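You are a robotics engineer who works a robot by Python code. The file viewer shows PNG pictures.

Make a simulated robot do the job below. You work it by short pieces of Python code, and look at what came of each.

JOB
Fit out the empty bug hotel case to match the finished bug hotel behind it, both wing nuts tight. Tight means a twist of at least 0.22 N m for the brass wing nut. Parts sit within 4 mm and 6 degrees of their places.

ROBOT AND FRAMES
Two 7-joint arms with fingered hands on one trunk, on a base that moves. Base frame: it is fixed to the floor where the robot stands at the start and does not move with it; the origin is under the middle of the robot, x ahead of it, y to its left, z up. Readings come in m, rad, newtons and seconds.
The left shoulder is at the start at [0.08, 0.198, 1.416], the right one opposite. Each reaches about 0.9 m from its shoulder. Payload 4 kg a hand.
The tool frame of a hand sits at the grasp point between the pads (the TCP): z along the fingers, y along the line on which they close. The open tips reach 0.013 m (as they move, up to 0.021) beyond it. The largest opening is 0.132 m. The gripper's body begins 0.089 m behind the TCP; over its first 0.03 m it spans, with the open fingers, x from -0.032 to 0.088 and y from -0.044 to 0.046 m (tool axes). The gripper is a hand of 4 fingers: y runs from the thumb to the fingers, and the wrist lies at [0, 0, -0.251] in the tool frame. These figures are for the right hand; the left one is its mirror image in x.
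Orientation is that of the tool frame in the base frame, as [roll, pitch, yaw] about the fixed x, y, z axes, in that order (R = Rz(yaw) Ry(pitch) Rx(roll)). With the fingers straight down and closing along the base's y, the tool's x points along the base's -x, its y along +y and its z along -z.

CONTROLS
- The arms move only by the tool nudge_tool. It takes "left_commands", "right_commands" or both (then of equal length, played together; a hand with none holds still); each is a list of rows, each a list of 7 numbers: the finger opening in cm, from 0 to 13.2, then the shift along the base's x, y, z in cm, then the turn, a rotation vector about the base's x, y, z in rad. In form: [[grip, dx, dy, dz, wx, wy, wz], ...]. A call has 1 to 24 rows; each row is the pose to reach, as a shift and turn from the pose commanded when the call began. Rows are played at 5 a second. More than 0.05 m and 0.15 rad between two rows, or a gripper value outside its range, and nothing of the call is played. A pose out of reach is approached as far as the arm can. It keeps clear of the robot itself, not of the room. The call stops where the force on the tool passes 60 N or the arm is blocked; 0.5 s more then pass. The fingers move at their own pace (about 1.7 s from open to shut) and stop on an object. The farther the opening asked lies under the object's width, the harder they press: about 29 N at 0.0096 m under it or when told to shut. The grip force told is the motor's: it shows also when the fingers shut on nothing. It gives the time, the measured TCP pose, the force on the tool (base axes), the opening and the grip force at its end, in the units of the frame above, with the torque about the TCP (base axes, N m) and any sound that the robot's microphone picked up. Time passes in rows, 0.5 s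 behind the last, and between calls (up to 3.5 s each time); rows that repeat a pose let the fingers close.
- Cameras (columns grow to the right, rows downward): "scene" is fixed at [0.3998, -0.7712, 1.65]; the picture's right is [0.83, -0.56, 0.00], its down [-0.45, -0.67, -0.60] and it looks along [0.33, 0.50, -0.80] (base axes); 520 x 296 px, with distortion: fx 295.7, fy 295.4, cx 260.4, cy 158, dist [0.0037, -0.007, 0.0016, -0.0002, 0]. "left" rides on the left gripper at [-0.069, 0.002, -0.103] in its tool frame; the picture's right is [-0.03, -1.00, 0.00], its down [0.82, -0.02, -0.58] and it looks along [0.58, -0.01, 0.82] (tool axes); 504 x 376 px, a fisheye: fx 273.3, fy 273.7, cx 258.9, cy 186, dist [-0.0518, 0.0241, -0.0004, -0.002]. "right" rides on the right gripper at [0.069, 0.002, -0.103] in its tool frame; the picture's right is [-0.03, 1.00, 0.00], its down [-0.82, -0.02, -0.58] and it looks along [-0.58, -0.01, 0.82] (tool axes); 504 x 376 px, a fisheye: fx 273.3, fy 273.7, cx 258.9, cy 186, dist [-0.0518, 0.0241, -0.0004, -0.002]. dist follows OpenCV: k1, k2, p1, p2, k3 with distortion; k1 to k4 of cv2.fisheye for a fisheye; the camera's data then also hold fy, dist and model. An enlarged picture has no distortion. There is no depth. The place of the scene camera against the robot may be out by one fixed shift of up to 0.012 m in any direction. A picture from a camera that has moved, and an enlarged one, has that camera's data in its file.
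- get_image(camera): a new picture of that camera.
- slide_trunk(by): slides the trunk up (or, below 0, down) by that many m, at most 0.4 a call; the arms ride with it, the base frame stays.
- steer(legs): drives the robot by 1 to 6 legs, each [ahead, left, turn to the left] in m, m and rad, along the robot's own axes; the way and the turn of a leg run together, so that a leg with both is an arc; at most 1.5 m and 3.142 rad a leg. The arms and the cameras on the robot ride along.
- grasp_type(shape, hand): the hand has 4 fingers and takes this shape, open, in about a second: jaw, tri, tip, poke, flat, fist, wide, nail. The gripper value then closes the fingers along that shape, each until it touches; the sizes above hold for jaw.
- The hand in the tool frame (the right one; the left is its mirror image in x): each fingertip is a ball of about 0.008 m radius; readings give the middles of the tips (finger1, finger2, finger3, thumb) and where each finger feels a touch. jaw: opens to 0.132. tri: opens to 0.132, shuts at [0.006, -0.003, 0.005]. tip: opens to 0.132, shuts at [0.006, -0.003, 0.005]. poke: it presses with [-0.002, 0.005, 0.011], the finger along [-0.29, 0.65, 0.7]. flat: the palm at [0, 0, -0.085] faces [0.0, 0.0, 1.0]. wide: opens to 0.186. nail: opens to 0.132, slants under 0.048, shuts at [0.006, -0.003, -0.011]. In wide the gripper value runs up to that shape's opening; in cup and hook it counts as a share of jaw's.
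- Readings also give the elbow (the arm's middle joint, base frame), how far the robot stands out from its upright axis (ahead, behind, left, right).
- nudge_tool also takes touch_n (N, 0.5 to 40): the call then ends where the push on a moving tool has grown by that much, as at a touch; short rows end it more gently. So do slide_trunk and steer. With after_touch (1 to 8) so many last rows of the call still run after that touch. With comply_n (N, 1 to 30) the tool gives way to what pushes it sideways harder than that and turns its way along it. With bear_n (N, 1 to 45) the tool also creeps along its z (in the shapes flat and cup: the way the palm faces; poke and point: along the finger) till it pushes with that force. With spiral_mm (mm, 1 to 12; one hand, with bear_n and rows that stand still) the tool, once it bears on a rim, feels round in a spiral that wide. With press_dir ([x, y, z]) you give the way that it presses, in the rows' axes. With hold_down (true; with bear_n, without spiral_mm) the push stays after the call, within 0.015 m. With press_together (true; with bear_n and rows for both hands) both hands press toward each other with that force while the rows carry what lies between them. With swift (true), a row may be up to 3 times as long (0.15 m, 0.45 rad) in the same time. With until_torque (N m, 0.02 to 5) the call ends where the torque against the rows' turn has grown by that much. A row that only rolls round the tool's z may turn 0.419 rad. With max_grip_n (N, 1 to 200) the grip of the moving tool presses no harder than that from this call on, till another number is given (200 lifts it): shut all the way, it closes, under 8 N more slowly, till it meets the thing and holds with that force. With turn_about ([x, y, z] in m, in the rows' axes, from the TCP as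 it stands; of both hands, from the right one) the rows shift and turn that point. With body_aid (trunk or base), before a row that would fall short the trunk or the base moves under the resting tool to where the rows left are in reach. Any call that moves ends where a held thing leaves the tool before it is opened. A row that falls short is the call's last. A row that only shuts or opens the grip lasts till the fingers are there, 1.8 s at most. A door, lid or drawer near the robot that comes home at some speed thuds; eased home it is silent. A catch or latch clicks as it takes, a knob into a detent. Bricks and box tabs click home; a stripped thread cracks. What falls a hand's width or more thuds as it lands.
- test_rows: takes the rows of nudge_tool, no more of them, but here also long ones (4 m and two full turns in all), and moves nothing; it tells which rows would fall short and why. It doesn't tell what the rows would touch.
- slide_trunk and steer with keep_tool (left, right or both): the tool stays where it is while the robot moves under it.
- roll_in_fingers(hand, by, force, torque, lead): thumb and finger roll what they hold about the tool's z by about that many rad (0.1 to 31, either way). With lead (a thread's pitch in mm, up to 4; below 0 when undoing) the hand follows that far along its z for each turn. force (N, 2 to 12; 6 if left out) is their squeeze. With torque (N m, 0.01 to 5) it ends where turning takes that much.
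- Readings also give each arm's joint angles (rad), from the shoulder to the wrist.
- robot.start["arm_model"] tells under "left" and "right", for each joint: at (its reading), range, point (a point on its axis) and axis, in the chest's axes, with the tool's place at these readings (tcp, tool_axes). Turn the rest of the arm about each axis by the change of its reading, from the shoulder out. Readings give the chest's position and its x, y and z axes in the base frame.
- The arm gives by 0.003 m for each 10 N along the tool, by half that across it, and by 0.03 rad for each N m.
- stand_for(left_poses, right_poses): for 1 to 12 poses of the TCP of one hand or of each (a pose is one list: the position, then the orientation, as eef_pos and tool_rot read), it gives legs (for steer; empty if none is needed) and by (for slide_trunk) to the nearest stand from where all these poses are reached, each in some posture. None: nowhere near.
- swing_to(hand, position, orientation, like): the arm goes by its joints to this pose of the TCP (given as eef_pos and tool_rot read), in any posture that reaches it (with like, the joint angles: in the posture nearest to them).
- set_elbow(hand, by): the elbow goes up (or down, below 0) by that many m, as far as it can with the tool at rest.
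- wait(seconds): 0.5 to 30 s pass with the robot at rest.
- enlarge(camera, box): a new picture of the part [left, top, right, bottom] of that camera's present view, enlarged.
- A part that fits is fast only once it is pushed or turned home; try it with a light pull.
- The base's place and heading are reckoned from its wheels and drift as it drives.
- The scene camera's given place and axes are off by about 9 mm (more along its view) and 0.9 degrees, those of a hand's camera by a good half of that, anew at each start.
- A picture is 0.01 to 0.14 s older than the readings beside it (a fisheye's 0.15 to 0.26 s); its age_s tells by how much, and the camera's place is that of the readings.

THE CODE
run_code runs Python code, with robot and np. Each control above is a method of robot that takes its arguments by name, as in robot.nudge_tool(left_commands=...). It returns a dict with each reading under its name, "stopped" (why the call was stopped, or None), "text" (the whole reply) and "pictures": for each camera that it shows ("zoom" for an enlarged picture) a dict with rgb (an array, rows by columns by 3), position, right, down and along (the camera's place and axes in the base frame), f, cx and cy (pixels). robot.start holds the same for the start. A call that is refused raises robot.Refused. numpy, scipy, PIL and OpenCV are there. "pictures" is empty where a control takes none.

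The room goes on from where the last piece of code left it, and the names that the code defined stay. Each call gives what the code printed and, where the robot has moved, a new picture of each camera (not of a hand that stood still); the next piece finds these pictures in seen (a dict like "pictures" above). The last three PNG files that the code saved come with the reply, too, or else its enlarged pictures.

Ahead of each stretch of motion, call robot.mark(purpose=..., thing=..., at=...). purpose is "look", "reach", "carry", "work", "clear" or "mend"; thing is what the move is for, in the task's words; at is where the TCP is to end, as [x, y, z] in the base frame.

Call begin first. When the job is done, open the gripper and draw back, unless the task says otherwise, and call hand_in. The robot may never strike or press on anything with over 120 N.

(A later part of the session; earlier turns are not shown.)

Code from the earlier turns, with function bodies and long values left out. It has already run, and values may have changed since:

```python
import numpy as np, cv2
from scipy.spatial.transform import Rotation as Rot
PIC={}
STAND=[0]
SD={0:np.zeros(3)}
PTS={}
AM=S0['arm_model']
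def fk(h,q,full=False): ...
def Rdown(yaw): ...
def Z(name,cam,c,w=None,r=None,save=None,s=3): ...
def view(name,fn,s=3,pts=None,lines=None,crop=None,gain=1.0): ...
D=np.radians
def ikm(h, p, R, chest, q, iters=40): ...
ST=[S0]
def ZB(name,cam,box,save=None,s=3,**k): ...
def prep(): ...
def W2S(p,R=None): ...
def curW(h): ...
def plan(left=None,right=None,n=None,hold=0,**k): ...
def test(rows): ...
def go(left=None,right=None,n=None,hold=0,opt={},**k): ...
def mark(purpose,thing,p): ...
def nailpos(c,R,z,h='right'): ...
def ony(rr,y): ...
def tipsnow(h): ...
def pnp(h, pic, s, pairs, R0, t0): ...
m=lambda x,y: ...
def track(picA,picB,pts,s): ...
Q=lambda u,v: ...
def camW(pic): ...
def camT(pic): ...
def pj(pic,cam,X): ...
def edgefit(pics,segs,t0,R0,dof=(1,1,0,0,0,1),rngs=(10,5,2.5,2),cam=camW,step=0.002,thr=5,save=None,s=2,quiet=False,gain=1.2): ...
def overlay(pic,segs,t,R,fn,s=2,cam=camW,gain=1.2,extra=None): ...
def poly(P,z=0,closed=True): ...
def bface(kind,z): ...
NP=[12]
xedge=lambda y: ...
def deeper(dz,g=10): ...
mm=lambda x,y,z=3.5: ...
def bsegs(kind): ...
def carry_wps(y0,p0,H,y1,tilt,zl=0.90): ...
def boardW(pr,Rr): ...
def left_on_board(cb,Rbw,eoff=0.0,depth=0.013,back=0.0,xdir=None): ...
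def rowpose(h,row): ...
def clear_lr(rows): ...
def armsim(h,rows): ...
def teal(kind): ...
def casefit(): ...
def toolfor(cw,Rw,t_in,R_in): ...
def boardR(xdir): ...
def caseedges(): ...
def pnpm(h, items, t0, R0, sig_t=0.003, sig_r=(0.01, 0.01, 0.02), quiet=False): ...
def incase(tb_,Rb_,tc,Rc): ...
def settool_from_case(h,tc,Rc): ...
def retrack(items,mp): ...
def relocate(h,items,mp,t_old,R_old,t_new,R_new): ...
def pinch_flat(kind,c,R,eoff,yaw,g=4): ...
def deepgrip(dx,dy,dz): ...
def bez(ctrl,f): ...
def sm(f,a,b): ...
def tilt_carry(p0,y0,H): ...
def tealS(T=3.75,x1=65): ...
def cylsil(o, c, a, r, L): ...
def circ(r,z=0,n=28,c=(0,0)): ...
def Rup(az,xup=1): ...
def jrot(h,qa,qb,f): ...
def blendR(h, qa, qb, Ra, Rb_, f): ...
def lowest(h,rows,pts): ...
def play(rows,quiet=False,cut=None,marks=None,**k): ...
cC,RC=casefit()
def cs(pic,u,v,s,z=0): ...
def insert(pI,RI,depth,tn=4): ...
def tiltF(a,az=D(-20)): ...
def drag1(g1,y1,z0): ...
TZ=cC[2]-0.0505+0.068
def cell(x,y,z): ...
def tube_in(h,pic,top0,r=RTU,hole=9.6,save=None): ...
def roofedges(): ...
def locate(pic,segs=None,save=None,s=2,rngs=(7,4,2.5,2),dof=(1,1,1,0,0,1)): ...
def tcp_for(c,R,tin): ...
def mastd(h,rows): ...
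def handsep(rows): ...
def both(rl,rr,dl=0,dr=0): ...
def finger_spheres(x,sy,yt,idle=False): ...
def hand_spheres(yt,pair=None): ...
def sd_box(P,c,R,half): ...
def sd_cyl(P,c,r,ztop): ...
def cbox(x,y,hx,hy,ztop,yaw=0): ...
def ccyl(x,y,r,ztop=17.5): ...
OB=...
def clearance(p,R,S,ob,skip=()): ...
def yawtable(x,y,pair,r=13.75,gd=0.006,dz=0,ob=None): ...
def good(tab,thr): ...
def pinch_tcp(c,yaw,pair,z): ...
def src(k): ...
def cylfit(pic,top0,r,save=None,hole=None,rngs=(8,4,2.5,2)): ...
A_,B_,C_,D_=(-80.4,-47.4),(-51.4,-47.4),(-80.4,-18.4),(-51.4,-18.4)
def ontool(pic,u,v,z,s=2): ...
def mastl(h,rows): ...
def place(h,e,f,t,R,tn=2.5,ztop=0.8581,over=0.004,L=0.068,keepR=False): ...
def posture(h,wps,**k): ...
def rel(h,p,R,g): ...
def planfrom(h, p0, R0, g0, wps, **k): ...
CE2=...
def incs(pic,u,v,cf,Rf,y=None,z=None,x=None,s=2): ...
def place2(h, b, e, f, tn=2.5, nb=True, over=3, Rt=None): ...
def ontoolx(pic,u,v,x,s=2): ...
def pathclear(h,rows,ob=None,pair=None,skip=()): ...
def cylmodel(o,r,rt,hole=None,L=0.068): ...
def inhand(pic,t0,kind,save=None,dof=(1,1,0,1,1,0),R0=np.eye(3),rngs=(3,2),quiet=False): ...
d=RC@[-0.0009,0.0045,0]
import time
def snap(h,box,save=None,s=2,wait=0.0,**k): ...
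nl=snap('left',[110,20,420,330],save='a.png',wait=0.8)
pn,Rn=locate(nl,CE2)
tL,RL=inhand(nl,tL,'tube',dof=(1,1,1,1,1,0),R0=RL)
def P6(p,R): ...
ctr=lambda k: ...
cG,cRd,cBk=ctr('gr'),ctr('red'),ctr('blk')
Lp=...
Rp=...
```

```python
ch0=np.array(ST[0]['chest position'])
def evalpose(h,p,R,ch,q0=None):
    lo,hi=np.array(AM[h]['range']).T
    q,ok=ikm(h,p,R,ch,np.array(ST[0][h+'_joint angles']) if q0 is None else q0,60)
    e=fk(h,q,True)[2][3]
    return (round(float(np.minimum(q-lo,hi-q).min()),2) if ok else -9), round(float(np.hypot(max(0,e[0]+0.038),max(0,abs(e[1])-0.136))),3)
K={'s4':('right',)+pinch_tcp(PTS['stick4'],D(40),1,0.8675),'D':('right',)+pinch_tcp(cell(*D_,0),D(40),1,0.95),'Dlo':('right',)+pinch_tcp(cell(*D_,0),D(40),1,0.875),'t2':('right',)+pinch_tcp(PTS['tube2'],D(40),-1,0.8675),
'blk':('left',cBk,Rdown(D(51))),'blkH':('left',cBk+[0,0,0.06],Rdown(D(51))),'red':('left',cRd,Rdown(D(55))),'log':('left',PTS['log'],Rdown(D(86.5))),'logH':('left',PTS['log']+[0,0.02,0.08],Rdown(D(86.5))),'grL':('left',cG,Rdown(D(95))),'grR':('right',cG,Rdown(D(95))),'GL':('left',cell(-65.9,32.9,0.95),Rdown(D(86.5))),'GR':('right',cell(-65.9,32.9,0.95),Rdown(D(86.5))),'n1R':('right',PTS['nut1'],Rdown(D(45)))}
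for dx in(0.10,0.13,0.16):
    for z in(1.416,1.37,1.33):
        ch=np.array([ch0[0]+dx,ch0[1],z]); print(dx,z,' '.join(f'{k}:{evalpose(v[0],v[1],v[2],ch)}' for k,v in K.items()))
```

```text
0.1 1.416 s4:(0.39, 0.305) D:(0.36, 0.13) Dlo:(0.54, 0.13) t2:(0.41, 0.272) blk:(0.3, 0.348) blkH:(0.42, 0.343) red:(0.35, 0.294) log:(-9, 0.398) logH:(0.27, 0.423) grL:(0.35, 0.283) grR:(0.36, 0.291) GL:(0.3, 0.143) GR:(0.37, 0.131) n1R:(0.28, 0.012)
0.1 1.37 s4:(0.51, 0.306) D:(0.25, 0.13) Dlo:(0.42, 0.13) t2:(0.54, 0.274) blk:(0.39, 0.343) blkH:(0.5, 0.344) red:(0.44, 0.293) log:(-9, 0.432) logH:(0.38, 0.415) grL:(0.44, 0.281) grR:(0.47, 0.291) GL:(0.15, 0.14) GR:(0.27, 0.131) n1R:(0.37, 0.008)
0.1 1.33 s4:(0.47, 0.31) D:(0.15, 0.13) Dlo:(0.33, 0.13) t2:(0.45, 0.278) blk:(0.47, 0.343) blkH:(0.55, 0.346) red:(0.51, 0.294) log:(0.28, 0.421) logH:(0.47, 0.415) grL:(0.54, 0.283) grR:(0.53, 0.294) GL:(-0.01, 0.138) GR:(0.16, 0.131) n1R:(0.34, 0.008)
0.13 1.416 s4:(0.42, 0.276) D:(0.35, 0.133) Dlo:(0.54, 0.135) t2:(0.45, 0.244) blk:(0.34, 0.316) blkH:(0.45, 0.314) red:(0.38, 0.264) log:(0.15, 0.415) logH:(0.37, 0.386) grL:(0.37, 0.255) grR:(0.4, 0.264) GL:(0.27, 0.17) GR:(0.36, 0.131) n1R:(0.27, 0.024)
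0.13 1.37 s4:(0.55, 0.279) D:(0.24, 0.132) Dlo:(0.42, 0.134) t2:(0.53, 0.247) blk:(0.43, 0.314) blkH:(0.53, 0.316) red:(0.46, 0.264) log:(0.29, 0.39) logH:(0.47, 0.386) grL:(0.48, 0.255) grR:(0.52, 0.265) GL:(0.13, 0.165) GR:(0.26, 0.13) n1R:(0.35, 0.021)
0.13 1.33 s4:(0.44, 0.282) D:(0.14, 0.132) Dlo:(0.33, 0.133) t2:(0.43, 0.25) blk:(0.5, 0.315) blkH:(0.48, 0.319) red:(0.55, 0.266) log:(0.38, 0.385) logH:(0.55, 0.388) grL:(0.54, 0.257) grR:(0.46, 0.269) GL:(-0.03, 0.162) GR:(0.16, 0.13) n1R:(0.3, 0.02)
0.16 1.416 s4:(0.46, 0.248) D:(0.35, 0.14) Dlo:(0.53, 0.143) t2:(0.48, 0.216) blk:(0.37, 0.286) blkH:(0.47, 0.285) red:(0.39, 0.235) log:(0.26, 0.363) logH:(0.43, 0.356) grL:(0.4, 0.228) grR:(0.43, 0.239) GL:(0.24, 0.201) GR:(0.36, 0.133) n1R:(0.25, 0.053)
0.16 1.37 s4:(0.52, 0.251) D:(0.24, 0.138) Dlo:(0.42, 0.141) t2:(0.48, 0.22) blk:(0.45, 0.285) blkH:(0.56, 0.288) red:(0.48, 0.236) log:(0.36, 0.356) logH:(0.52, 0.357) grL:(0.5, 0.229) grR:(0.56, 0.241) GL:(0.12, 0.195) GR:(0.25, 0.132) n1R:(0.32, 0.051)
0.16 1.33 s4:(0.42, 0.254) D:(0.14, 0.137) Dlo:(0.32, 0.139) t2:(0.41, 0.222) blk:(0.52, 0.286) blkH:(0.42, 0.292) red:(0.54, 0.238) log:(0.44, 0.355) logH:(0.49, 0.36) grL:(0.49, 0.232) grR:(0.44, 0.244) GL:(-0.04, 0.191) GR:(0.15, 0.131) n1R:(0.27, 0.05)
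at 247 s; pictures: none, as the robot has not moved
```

```python
DX=0.16; OB['t1']=ccyl(50.5,47.4,13.75)
pn,Rn=curW('left'); pw=np.array([cBk[0]-DX,cBk[1],0.925]); Rw=Rdown(D(51))
rl=[rel('left',pn,Rn,3.6)]+[rel('left',pn+[0,0,0.001],Rn,3.6)]*2+planfrom('left',pn+[0,0,0.001],Rn,3.6,[(pn+[0,0,0.012],Rn,3.6,0.008),(pn+[0,0,0.045],Rn,3.6,0.02),(pn+[0.03,0.05,0.06],Rdown(D(32)),4.5,0.04),(pw,Rw,7.6,0.04)],smooth=0.6)
pr,Rr=curW('right'); tS=np.array([-0.019,0,-0.002]); R4=Rdown(D(87)); p4=cell(80.4,18.4,TZ+0.007+0.068)-R4@tS
rr=plan(right=[(pr+[0,0,0.01],Rr,1.0,0.008),(pr+[0,0,0.075],Rr,1.0,0.025),(pr+[-0.008,0.04,0.095],Rr,1.0,0.035),(p4+[0.008,-0.04,0.008],R4,1.0,0.04),(p4,R4,1.0,0.015)],smooth=0.6)['right']
rows=both(rl,rr,dr=1); print(len(rl),len(rr),test(rows)); print(handsep(rows),pathclear('left',rows['left']))
mark('carry','yellow tube',p4-[0,0,0.075])
if min(handsep(rows))>200:
    r=play(rows)
    nr=snap('right',[100,10,410,320],save='a.png',wait=1.0); print(locate(nr,CE2,save='b.png'))
    tS,RSt=inhand(nr,tS,'tube','c.png',dof=(1,1,1,0,0,0))
```

```text
14 16 every row is in reach
left fingertips at the last pose, as now bent (base frame): [[0.878, 0.101, 0.921], [0.865, 0.065, 0.925], [0.875, 0.056, 0.925], [0.907, 0.077, 0.921]]
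right fingertips at the last pose, as now bent (base frame): [[0.796, -0.181, 0.949], [0.786, -0.145, 0.944], [0.824, -0.147, 0.944], [0.814, -0.182, 0.948]]
[398, 398, 398, 398, 397, 383, 357, 336, 322, 311, 302, 297, 291, 280, 265, 254, 249] [(0, 'rim'), (1, 'rim'), (1, 'rim'), (4, 't1'), (5, 't1'), (14, 't1'), (22, 'studL'), (22, 'studL'), (41, 't3'), (46, 'roofL'), (54, 'roofL'), (82, 'roofL'), (112, 'roofL'), (125, 'roofL'), (125, 'roofL'), (125, 'roofL'), (125, 'roofL')]
left meas-cmd mm [-1.4  3.3  1.5] deg [-0.23 -0.01 -0.28]
right meas-cmd mm [-0.8 -0.1 -0.5] deg [-0.11  0.04 -0.01]
t 254.4 stopped: None
left [0.8813 0.0763 0.9265] rpy [-179.9   -0.2 -129.1] F [-0.4, 0.3, -0.1] T [0.0, -0.05, -0.02] w 0.0752 gf 0.0 q [ 0.17  0.04  0.84  0.85  2.4   2.14 -1.6 ]
right [ 0.8039 -0.1639  0.9481] rpy [180.   -0.1 -92.9] F [-0.4, -0.4, -0.2] T [0.01, -0.02, 0.01] w 0.0221 gf 9.0 q [-0.56  0.15  0.43  1.34  2.16  2.49 -0.37]
["left joints allow a turn about the tool's z of: [1.571, -4.712]", "right joints allow a turn about the tool's z of: [3.316, -2.793]", 'stops so far: 1']
fit ['r79'] shift mm [-0.8   0.21  1.59] deg [ 0.    0.   -0.15] inl 670 / 819 / 1300 rms 0.49
(array([ 0.801 , -0.1638,  0.9467]), array([[-0.0501, -0.9987,  0.0007],
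       [-0.9987,  0.0501, -0.0022],
       [ 0.0022, -0.0008, -1.    ]]))
fit ['r79'] shift mm [-0.02 -0.    0.02] deg [0. 0. 0.] inl 185 / 197 / 240 rms 0.29
top [-19.   -0.2  -3. ] bottom [-19.   -0.2  65. ]
at 255 s; pictures: scene, right, left, a.png, b.png, c.png
```

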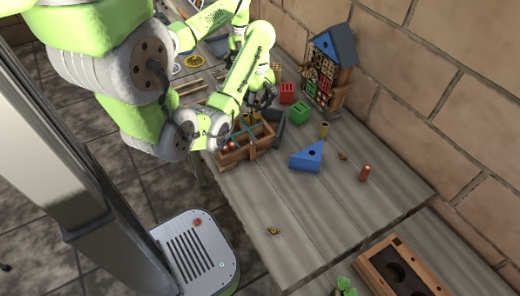

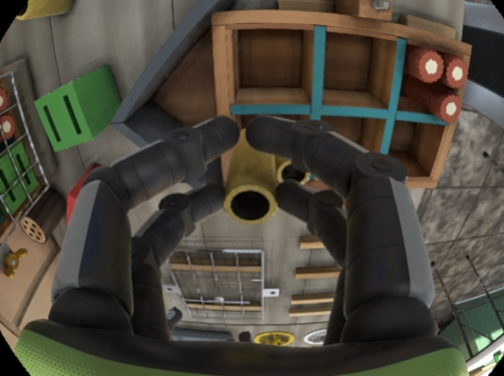

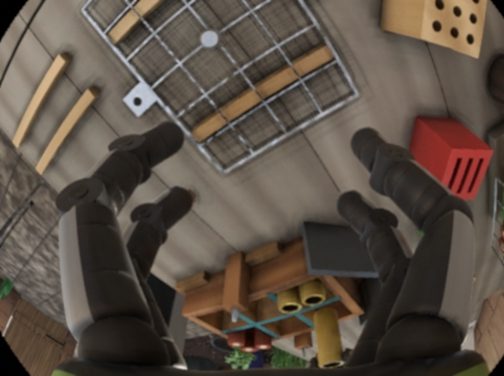

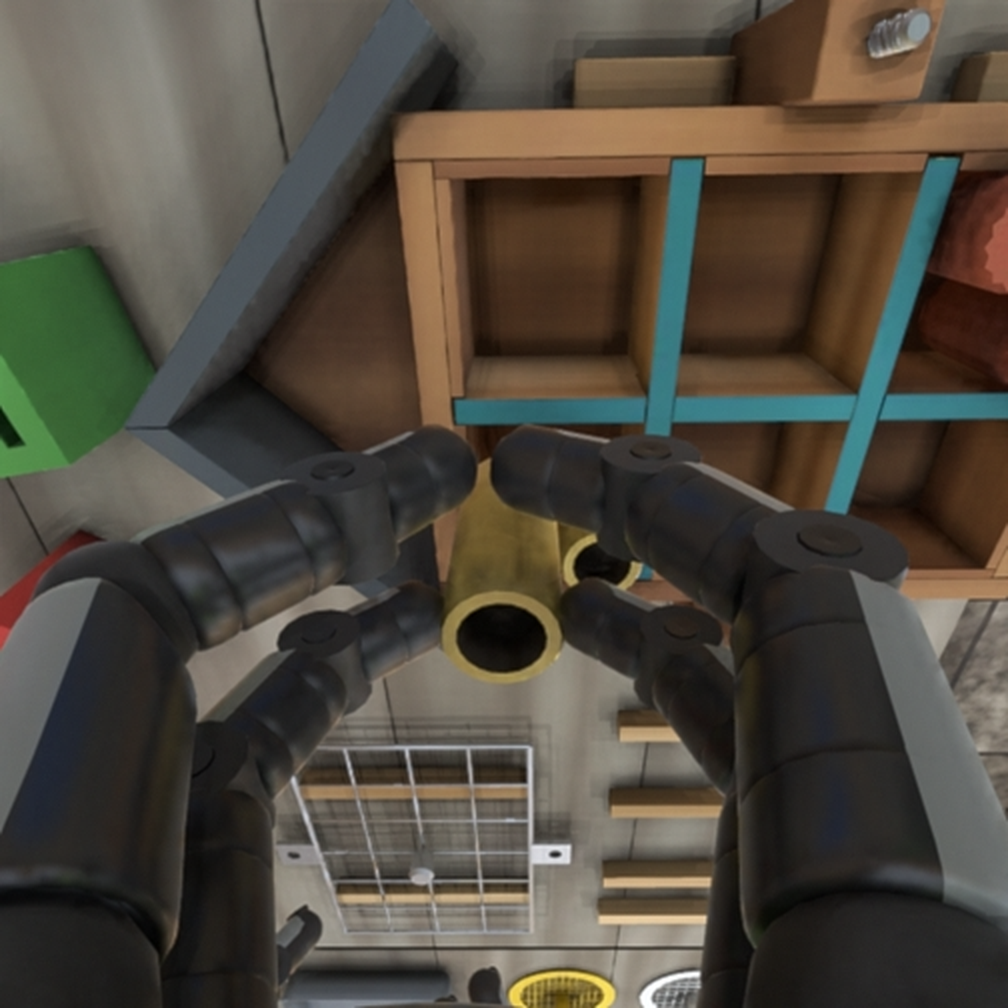

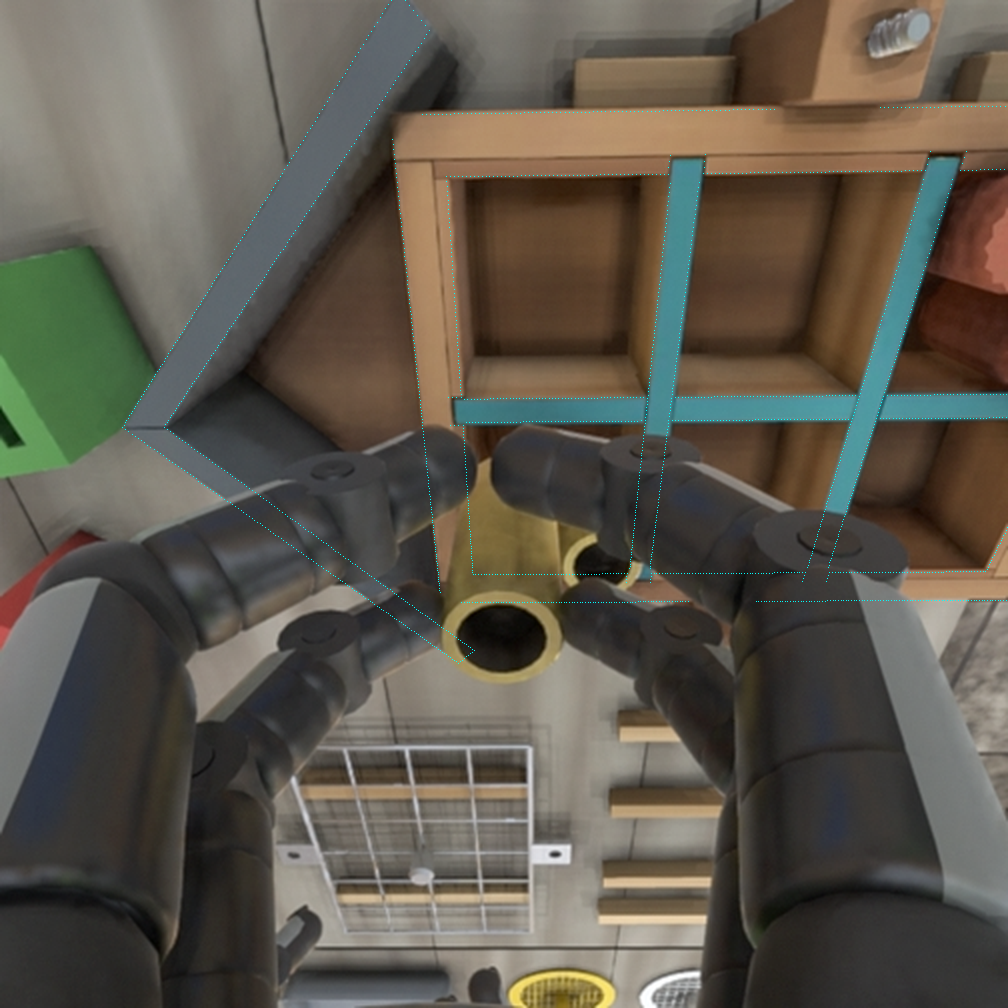

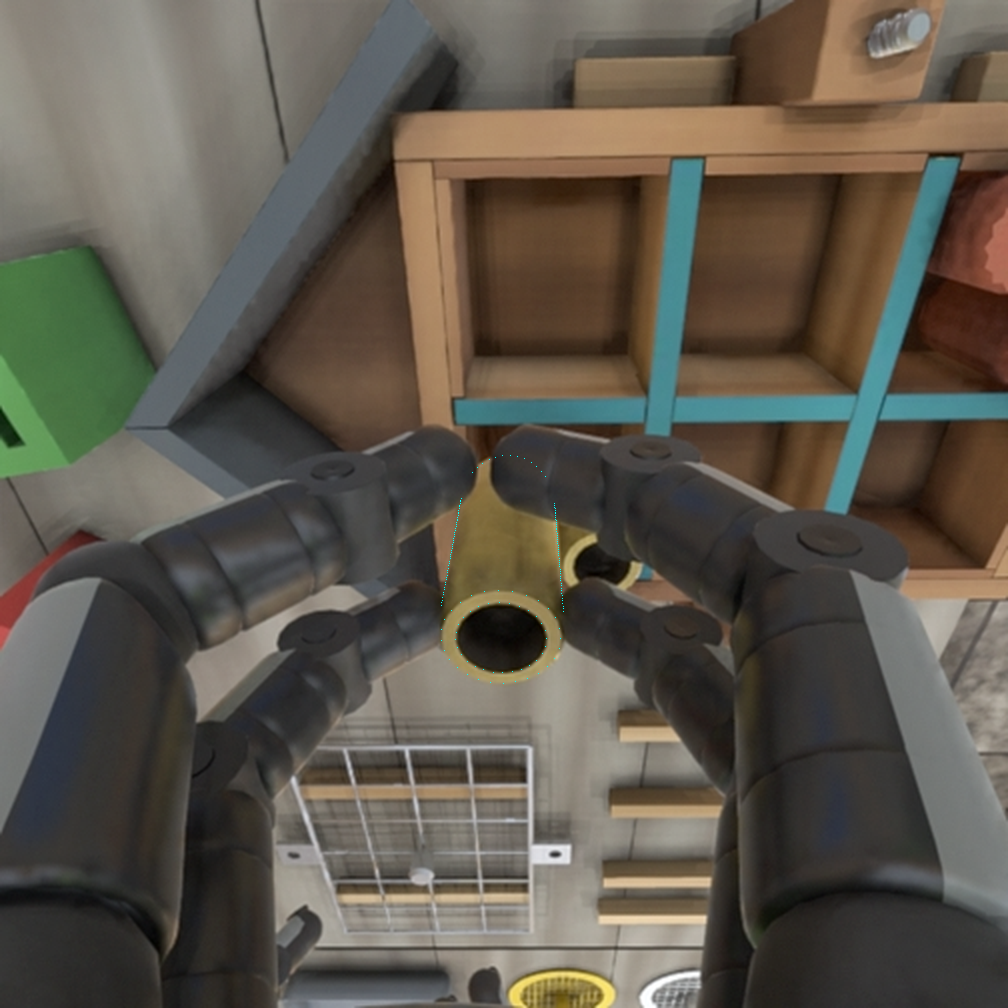

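```python
nr=snap('right',[100,10,410,320]); pn,Rn=locate(nr,CE2); tS,RSt=inhand(nr,tS,'tube',dof=(1,1,1,0,0,0))
print(np.round(RC.T@(pn+Rn@(tS+[0,0,.068])-cC)*1000,1), np.round(RC.T@Rn[:,2],4))
nl=snap('left',[220,240,380,376],save='a.png')
pMesh1=snap('left',[50,0,370,190],save='b.png'); pHot1=snap('right',[0,50,150,300],save='c.png')
pMesh2=snap('right',[150,230,300,330]); pRed1=snap('left',[370,0,504,220])
```

```text
fit ['r80'] shift mm [-0.8   0.2   1.61] deg [ 0.    0.   -0.15] inl 673 / 817 / 1300 rms 0.49
fit ['r80'] shift mm [-0.02 -0.    0.02] deg [0. 0. 0.] inl 186 / 198 / 240 rms 0.29
top [-19.   -0.2  -3. ] bottom [-19.   -0.2  65. ]
[80.2 17.8 23.5] [ 0.0008 -0.0022 -1.    ]
at 260 s; pictures: a.png, b.png, c.png
```

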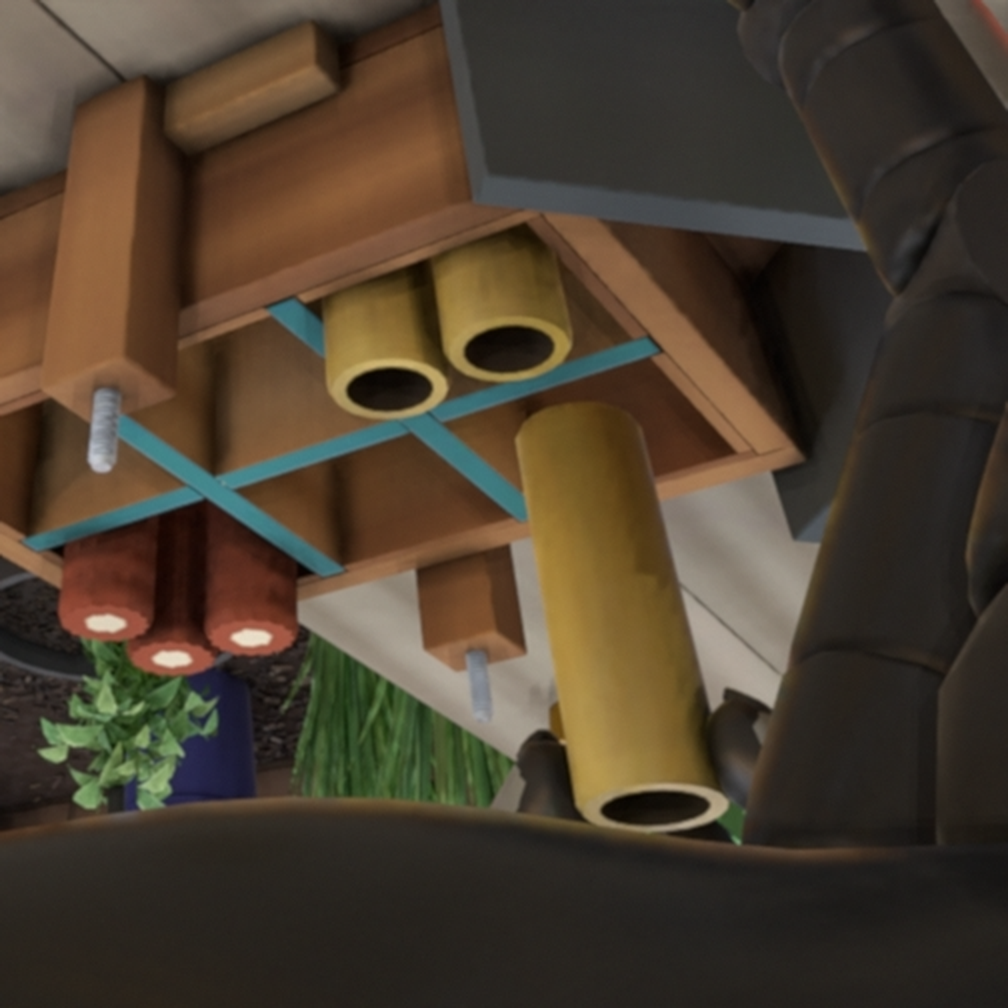

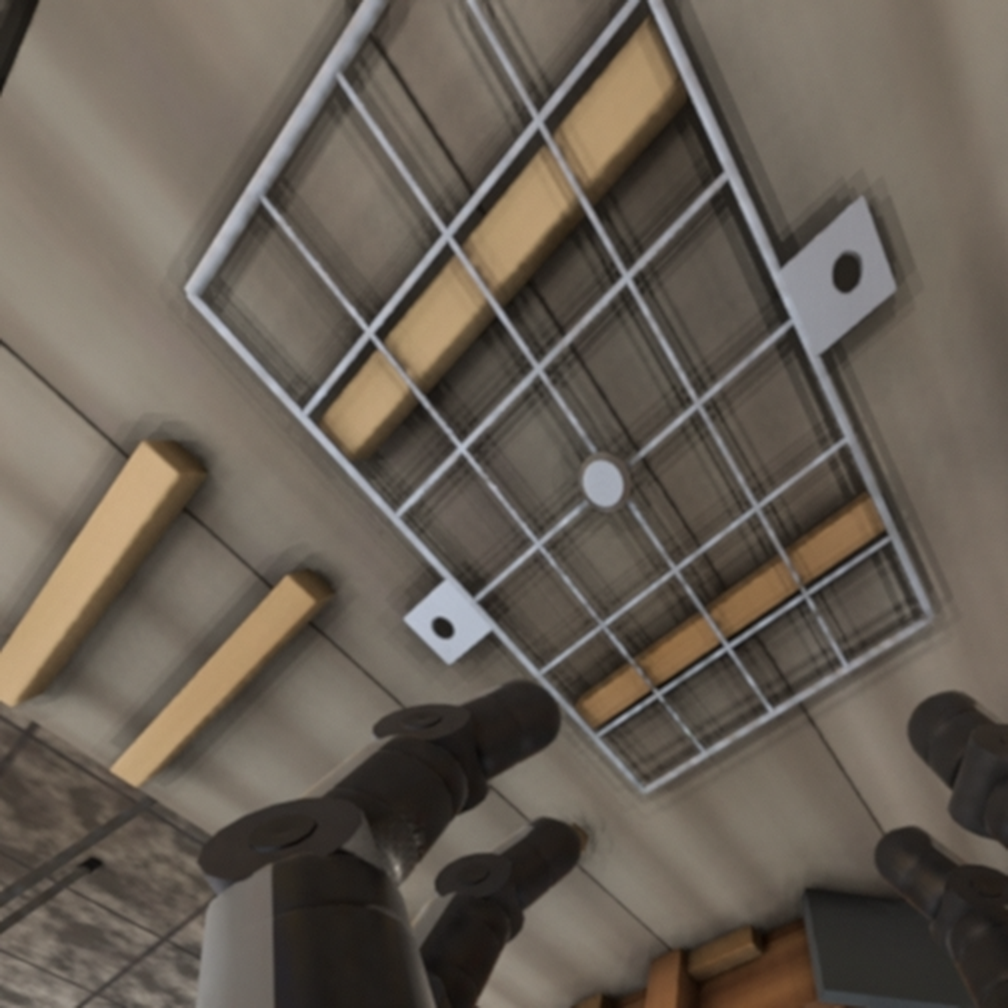

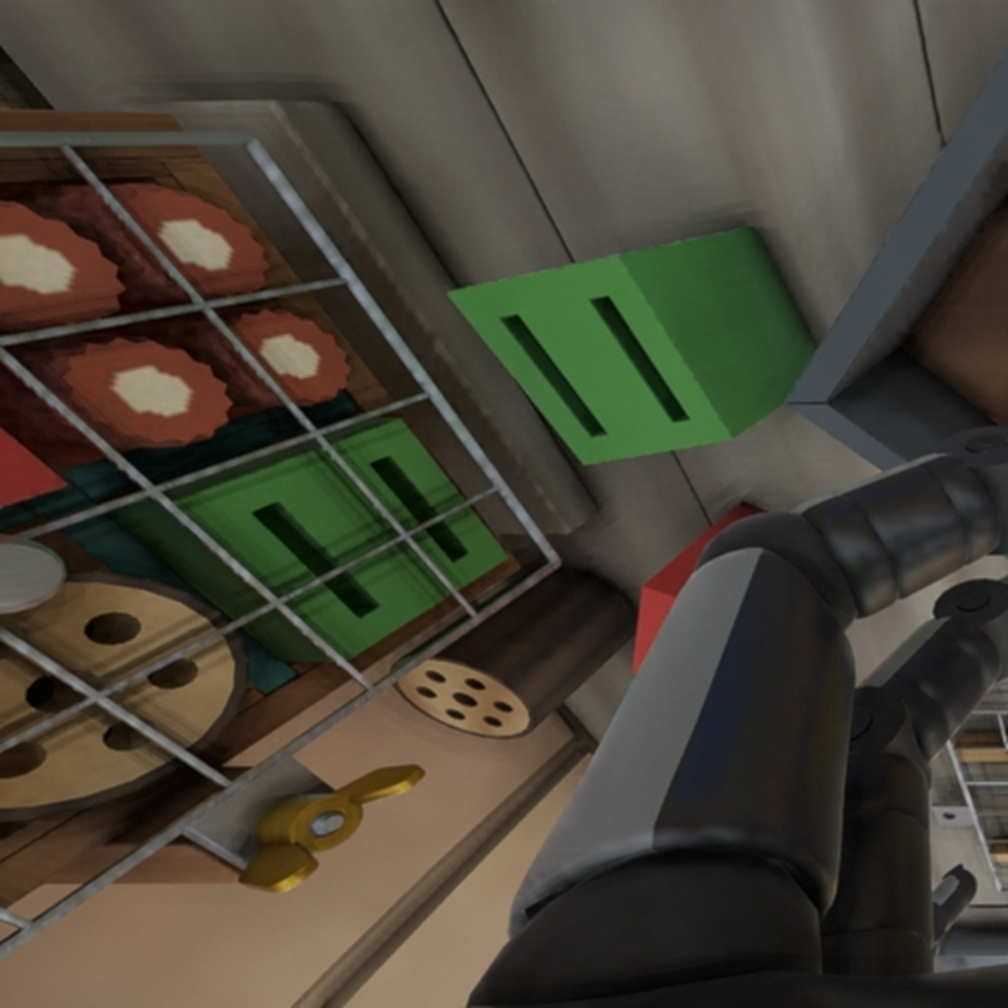

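```python
cf,Rf=edgefit(nl,CE2,cC,RC,dof=(1,1,1,0,0,1),rngs=(7,4,2.5,2),step=0.001)
print(incs(nl,389,386,cf,Rf,z=17.5),incs(nl,508,348,cf,Rf,z=17.5),'held',incs(nl,580,432,cf,Rf,y=17.8),incs(nl,652,804,cf,Rf,y=17.8))
mark('carry','yellow tube',p4-[0,0,0.075])
r=place2('right',(80.2,17.8,23.5),(80.0,18.6),(80.7,18.2))
nr=snap('right',[100,10,410,320],save='a.png',wait=1.0); pn,Rn=locate(nr,CE2); tS,RSt=inhand(nr,tS,'tube',dof=(1,1,1,0,0,0)); print(np.round(RC.T@(pn+Rn@tS-cC)*1000,1))
nl=snap('left',[220,240,380,376],save='b.png')
```

```text
fit ['l81'] shift mm [-1.65  1.28  0.28] deg [0.   0.   0.02] inl 1146 / 1734 / 2618 rms 0.47
[50.5 48.  17.5] [79.9 47.2 17.5] held [81.5 17.8 23.8] [80.3 17.8 90.7]
right meas-cmd mm [-0.4 -0.5  5. ] deg [ 0.07  0.01 -0.14]
t 264.5 stopped: stopped in row 17 (right hand): the force on the tool changed by as much as was asked; the commanded pose now lies on the row's line, as far along as the tool got
right [ 0.8044 -0.1644  0.8747] rpy [-180.    -0.1  -92.9] F [-2.2, -0.6, -0.2] T [0.01, 0.03, 0.02] w 0.022 gf 8.6 q [-0.55  0.21  0.24  1.28  2.4   2.14 -0.14]
["right joints allow a turn about the tool's z of: [3.142, -2.967]", 'stops so far: 1', "stopped in row 17 (right hand): the force on the tool changed by as much as was asked; the commanded pose now lies on the row's line, as far along as the tool got"]
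fit ['r86'] shift mm [-0.45  0.16  1.88] deg [ 0.    0.   -0.08] inl 355 / 520 / 1300 rms 0.4
fit ['r86'] shift mm [ 0.04  0.01 -0.05] deg [0. 0. 0.] inl 162 / 175 / 240 rms 0.38
top [-18.8   0.3  -3.6] bottom [-18.8   0.3  64.4]
[80.5 18.  18.8]
at 267 s; pictures: scene, right, a.png, b.png
```

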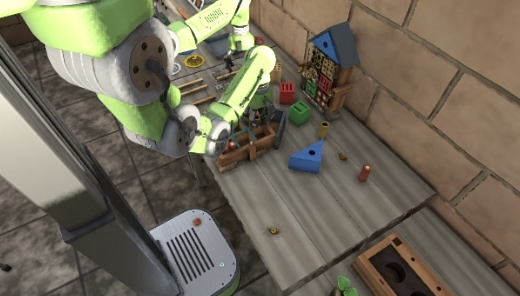

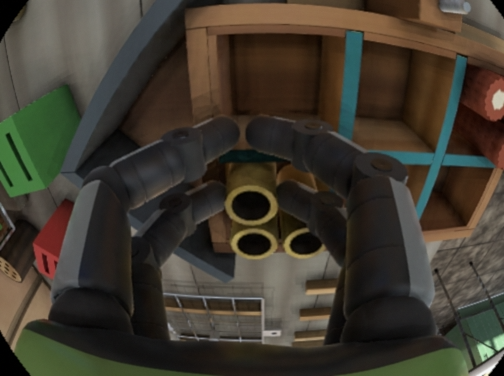

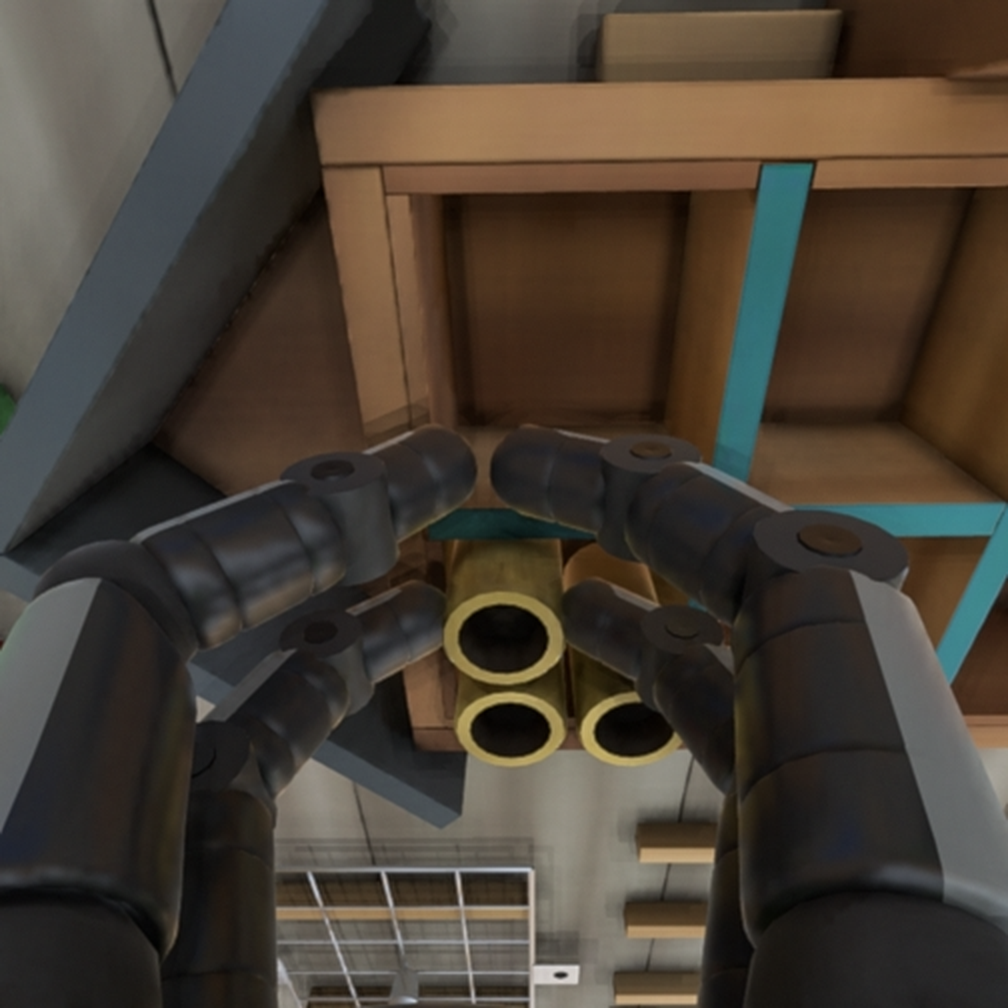

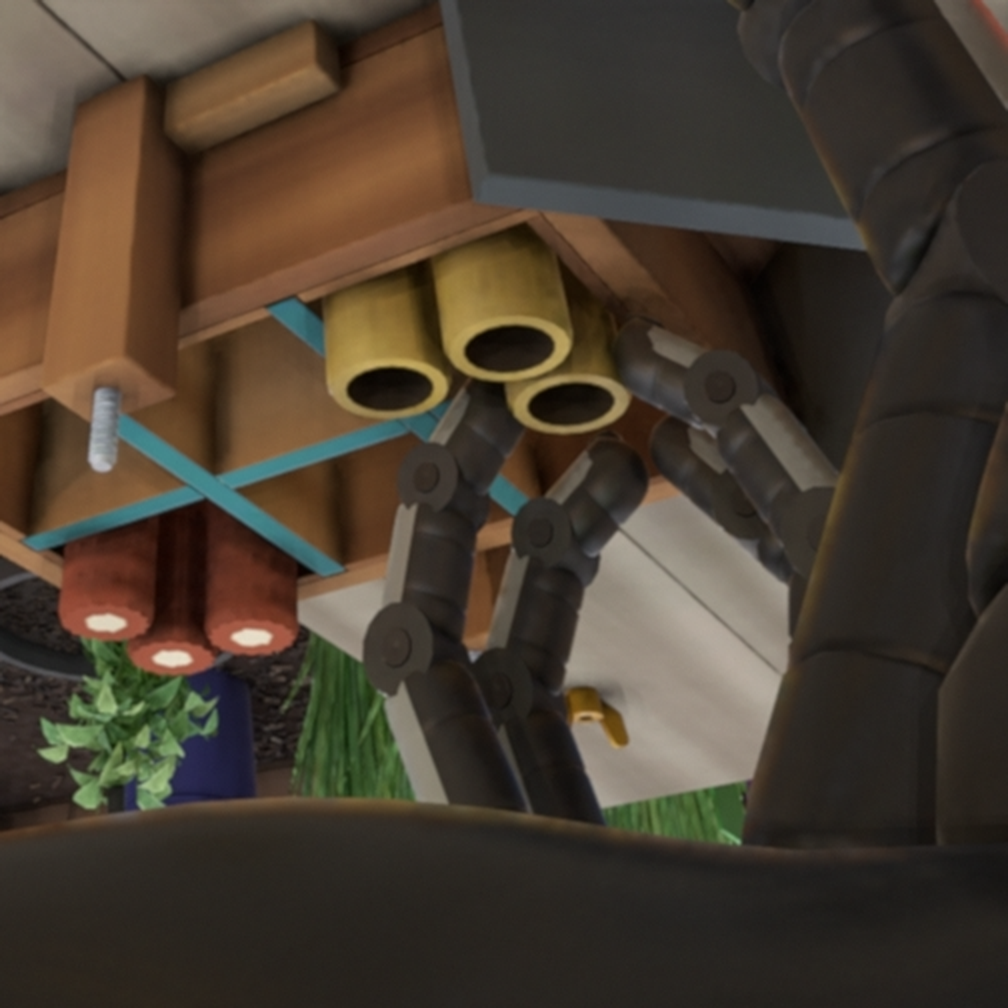

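```python
cf,Rf=edgefit(nl,CE2,cC,RC,dof=(1,1,1,0,0,1),rngs=(7,4,2.5,2),step=0.001,quiet=True)
print(incs(nl,571,400,cf,Rf,z=17.5))
OB['t4']=ccyl(80.5,18.0,13.75); OB['t1']=ccyl(50.5,48,13.75); OB['t3']=ccyl(79.9,47.3,13.75)
OB['sA']=ccyl(-79.8,-48,13.2); OB['sB']=ccyl(-52.1,-48,13.2); OB['sC']=ccyl(-80.5,-17.6,13.2)
for pr in(1,-1):
    print('D',pr,{k:round(float(v),1) for k,v in yawtable(-51,-18.2,pr,13.2).items() if v>-2.5})
    print('T',pr,{k:round(float(v),1) for k,v in yawtable(51.2,18.4,pr).items() if v>-2.5})
```

```text
[81.6 19.7 17.5]
D 1 {35: -1.4, 40: 0.2, 45: -1.7}
T 1 {-140: -1.5, -135: -2.3}
D -1 {-145: -1.4, -140: 0.2, -135: -1.7}
T -1 {40: -1.5, 45: -2.3}
at 267 s; pictures: none, as the robot has not moved
```

```python
for dz in(0.003,0.006,0.009):
  for pr in(1,-1):
    print(dz,'D',pr,{k:round(float(v),1) for k,v in yawtable(-51,-18.2,pr,13.2,dz=dz).items() if v>0 and -60<k<170})
    print(dz,'T',pr,{k:round(float(v),1) for k,v in yawtable(51.2,18.4,pr,dz=dz).items() if v>0 and -60<k<170})
```

```text
0.003 D 1 {40: 0.6}
0.003 T 1 {}
0.003 D -1 {}
0.003 T -1 {}
0.006 D 1 {40: 0.7}
0.006 T 1 {}
0.006 D -1 {}
0.006 T -1 {}
0.009 D 1 {40: 1.2}
0.009 T 1 {}
0.009 D -1 {}
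0.009 T -1 {}
at 267 s; pictures: none, as the robot has not moved
```

```python
def cl(x,y,pair,r,yw,dz,es=(0.0055,0.008),gd=0.006):
    R=Rdown(D(yw)); p=cell(x,y,TZ+dz-gd+0.005)-R@[0.018*pair,0,0]
    return [(lambda t:(round(t[0]*1000,1),t[1]))(clearance(p,R,hand_spheres(r/1000+e,pair),OB,('rim',))) for e in es]
for dz in(0,0.006,0.009,0.012,0.015):
    print(dz,'D',[(yw,cl(-51,-18.2,1,13.2,yw,dz)) for yw in(41.5,)],'| T',[(pr,yw,cl(51.2,18.4,pr,13.75,yw,dz)) for pr,yw in((-1,41.5),(1,131.5),(-1,131.5),(1,-48.5),(-1,-48.5))])
```

```text
0 D [(41.5, [(np.float64(-0.4), 'sC'), (np.float64(-0.2), 'sC')])] | T [(-1, 41.5, [(np.float64(-1.0), 't1'), (np.float64(-0.7), 't1')]), (1, 131.5, [(np.float64(-6.7), 't1'), (np.float64(-6.3), 't1')]), (-1, 131.5, [(np.float64(-6.3), 't4'), (np.float64(-5.9), 't4')]), (1, -48.5, [(np.float64(-6.3), 't4'), (np.float64(-5.9), 't4')]), (-1, -48.5, [(np.float64(-6.7), 't1'), (np.float64(-6.3), 't1')])]
0.006 D [(41.5, [(np.float64(0.2), 'sC'), (np.float64(0.0), 'sC')])] | T [(-1, 41.5, [(np.float64(-0.4), 't4'), (np.float64(-0.5), 't1')]), (1, 131.5, [(np.float64(-6.3), 't1'), (np.float64(-6.3), 't1')]), (-1, 131.5, [(np.float64(-5.9), 't4'), (np.float64(-5.9), 't4')]), (1, -48.5, [(np.float64(-5.9), 't4'), (np.float64(-5.9), 't4')]), (-1, -48.5, [(np.float64(-6.3), 't1'), (np.float64(-6.3), 't1')])]
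0.009 D [(41.5, [(np.float64(0.8), 'sC'), (np.float64(0.6), 'sC')])] | T [(-1, 41.5, [(np.float64(0.2), 't4'), (np.float64(0.1), 't1')]), (1, 131.5, [(np.float64(-5.1), 't1'), (np.float64(-5.1), 't1')]), (-1, 131.5, [(np.float64(-4.7), 't4'), (np.float64(-4.7), 't4')]), (1, -48.5, [(np.float64(-4.7), 't4'), (np.float64(-4.7), 't4')]), (-1, -48.5, [(np.float64(-5.1), 't1'), (np.float64(-5.1), 't1')])]
0.012 D [(41.5, [(np.float64(1.4), 'sC'), (np.float64(1.2), 'sC')])] | T [(-1, 41.5, [(np.float64(0.8), 't4'), (np.float64(0.7), 't1')]), (1, 131.5, [(np.float64(-4.5), 't1'), (np.float64(-4.5), 't1')]), (-1, 131.5, [(np.float64(-4.5), 't4'), (np.float64(-4.5), 't4')]), (1, -48.5, [(np.float64(-4.5), 't4'), (np.float64(-4.5), 't4')]), (-1, -48.5, [(np.float64(-4.5), 't1'), (np.float64(-4.5), 't1')])]
0.015 D [(41.5, [(np.float64(1.5), 'sC'), (np.float64(1.3), 'sC')])] | T [(-1, 41.5, [(np.float64(0.8), 't4'), (np.float64(0.7), 't1')]), (1, 131.5, [(np.float64(-1.5), 't1'), (np.float64(-1.5), 't1')]), (-1, 131.5, [(np.float64(-1.5), 't4'), (np.float64(-1.5), 't4')]), (1, -48.5, [(np.float64(-1.5), 't4'), (np.float64(-1.5), 't4')]), (-1, -48.5, [(np.float64(-1.5), 't1'), (np.float64(-1.5), 't1')])]
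at 267 s; pictures: none, as the robot has not moved
```

```python
view(pMesh2,'a.png',2); 
Z('sH2','scene',np.array([1.05,-0.17,0.93]),90,r=ST[0]); prep(); view('sH2','b.png',3)
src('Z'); print(PIC['sH2']['p']['rgb'].shape)
pHot2=snap('right',[0,70,130,320],save='c.png')
```

```text
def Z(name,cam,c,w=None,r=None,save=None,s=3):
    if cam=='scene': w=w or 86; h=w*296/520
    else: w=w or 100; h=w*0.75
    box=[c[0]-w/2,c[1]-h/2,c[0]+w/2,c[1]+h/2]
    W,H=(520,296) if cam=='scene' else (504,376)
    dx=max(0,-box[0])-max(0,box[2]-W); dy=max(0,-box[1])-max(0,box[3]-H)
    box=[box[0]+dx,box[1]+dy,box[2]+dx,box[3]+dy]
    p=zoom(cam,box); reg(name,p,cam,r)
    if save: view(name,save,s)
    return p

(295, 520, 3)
at 269 s; pictures: a.png, b.png, c.png
```

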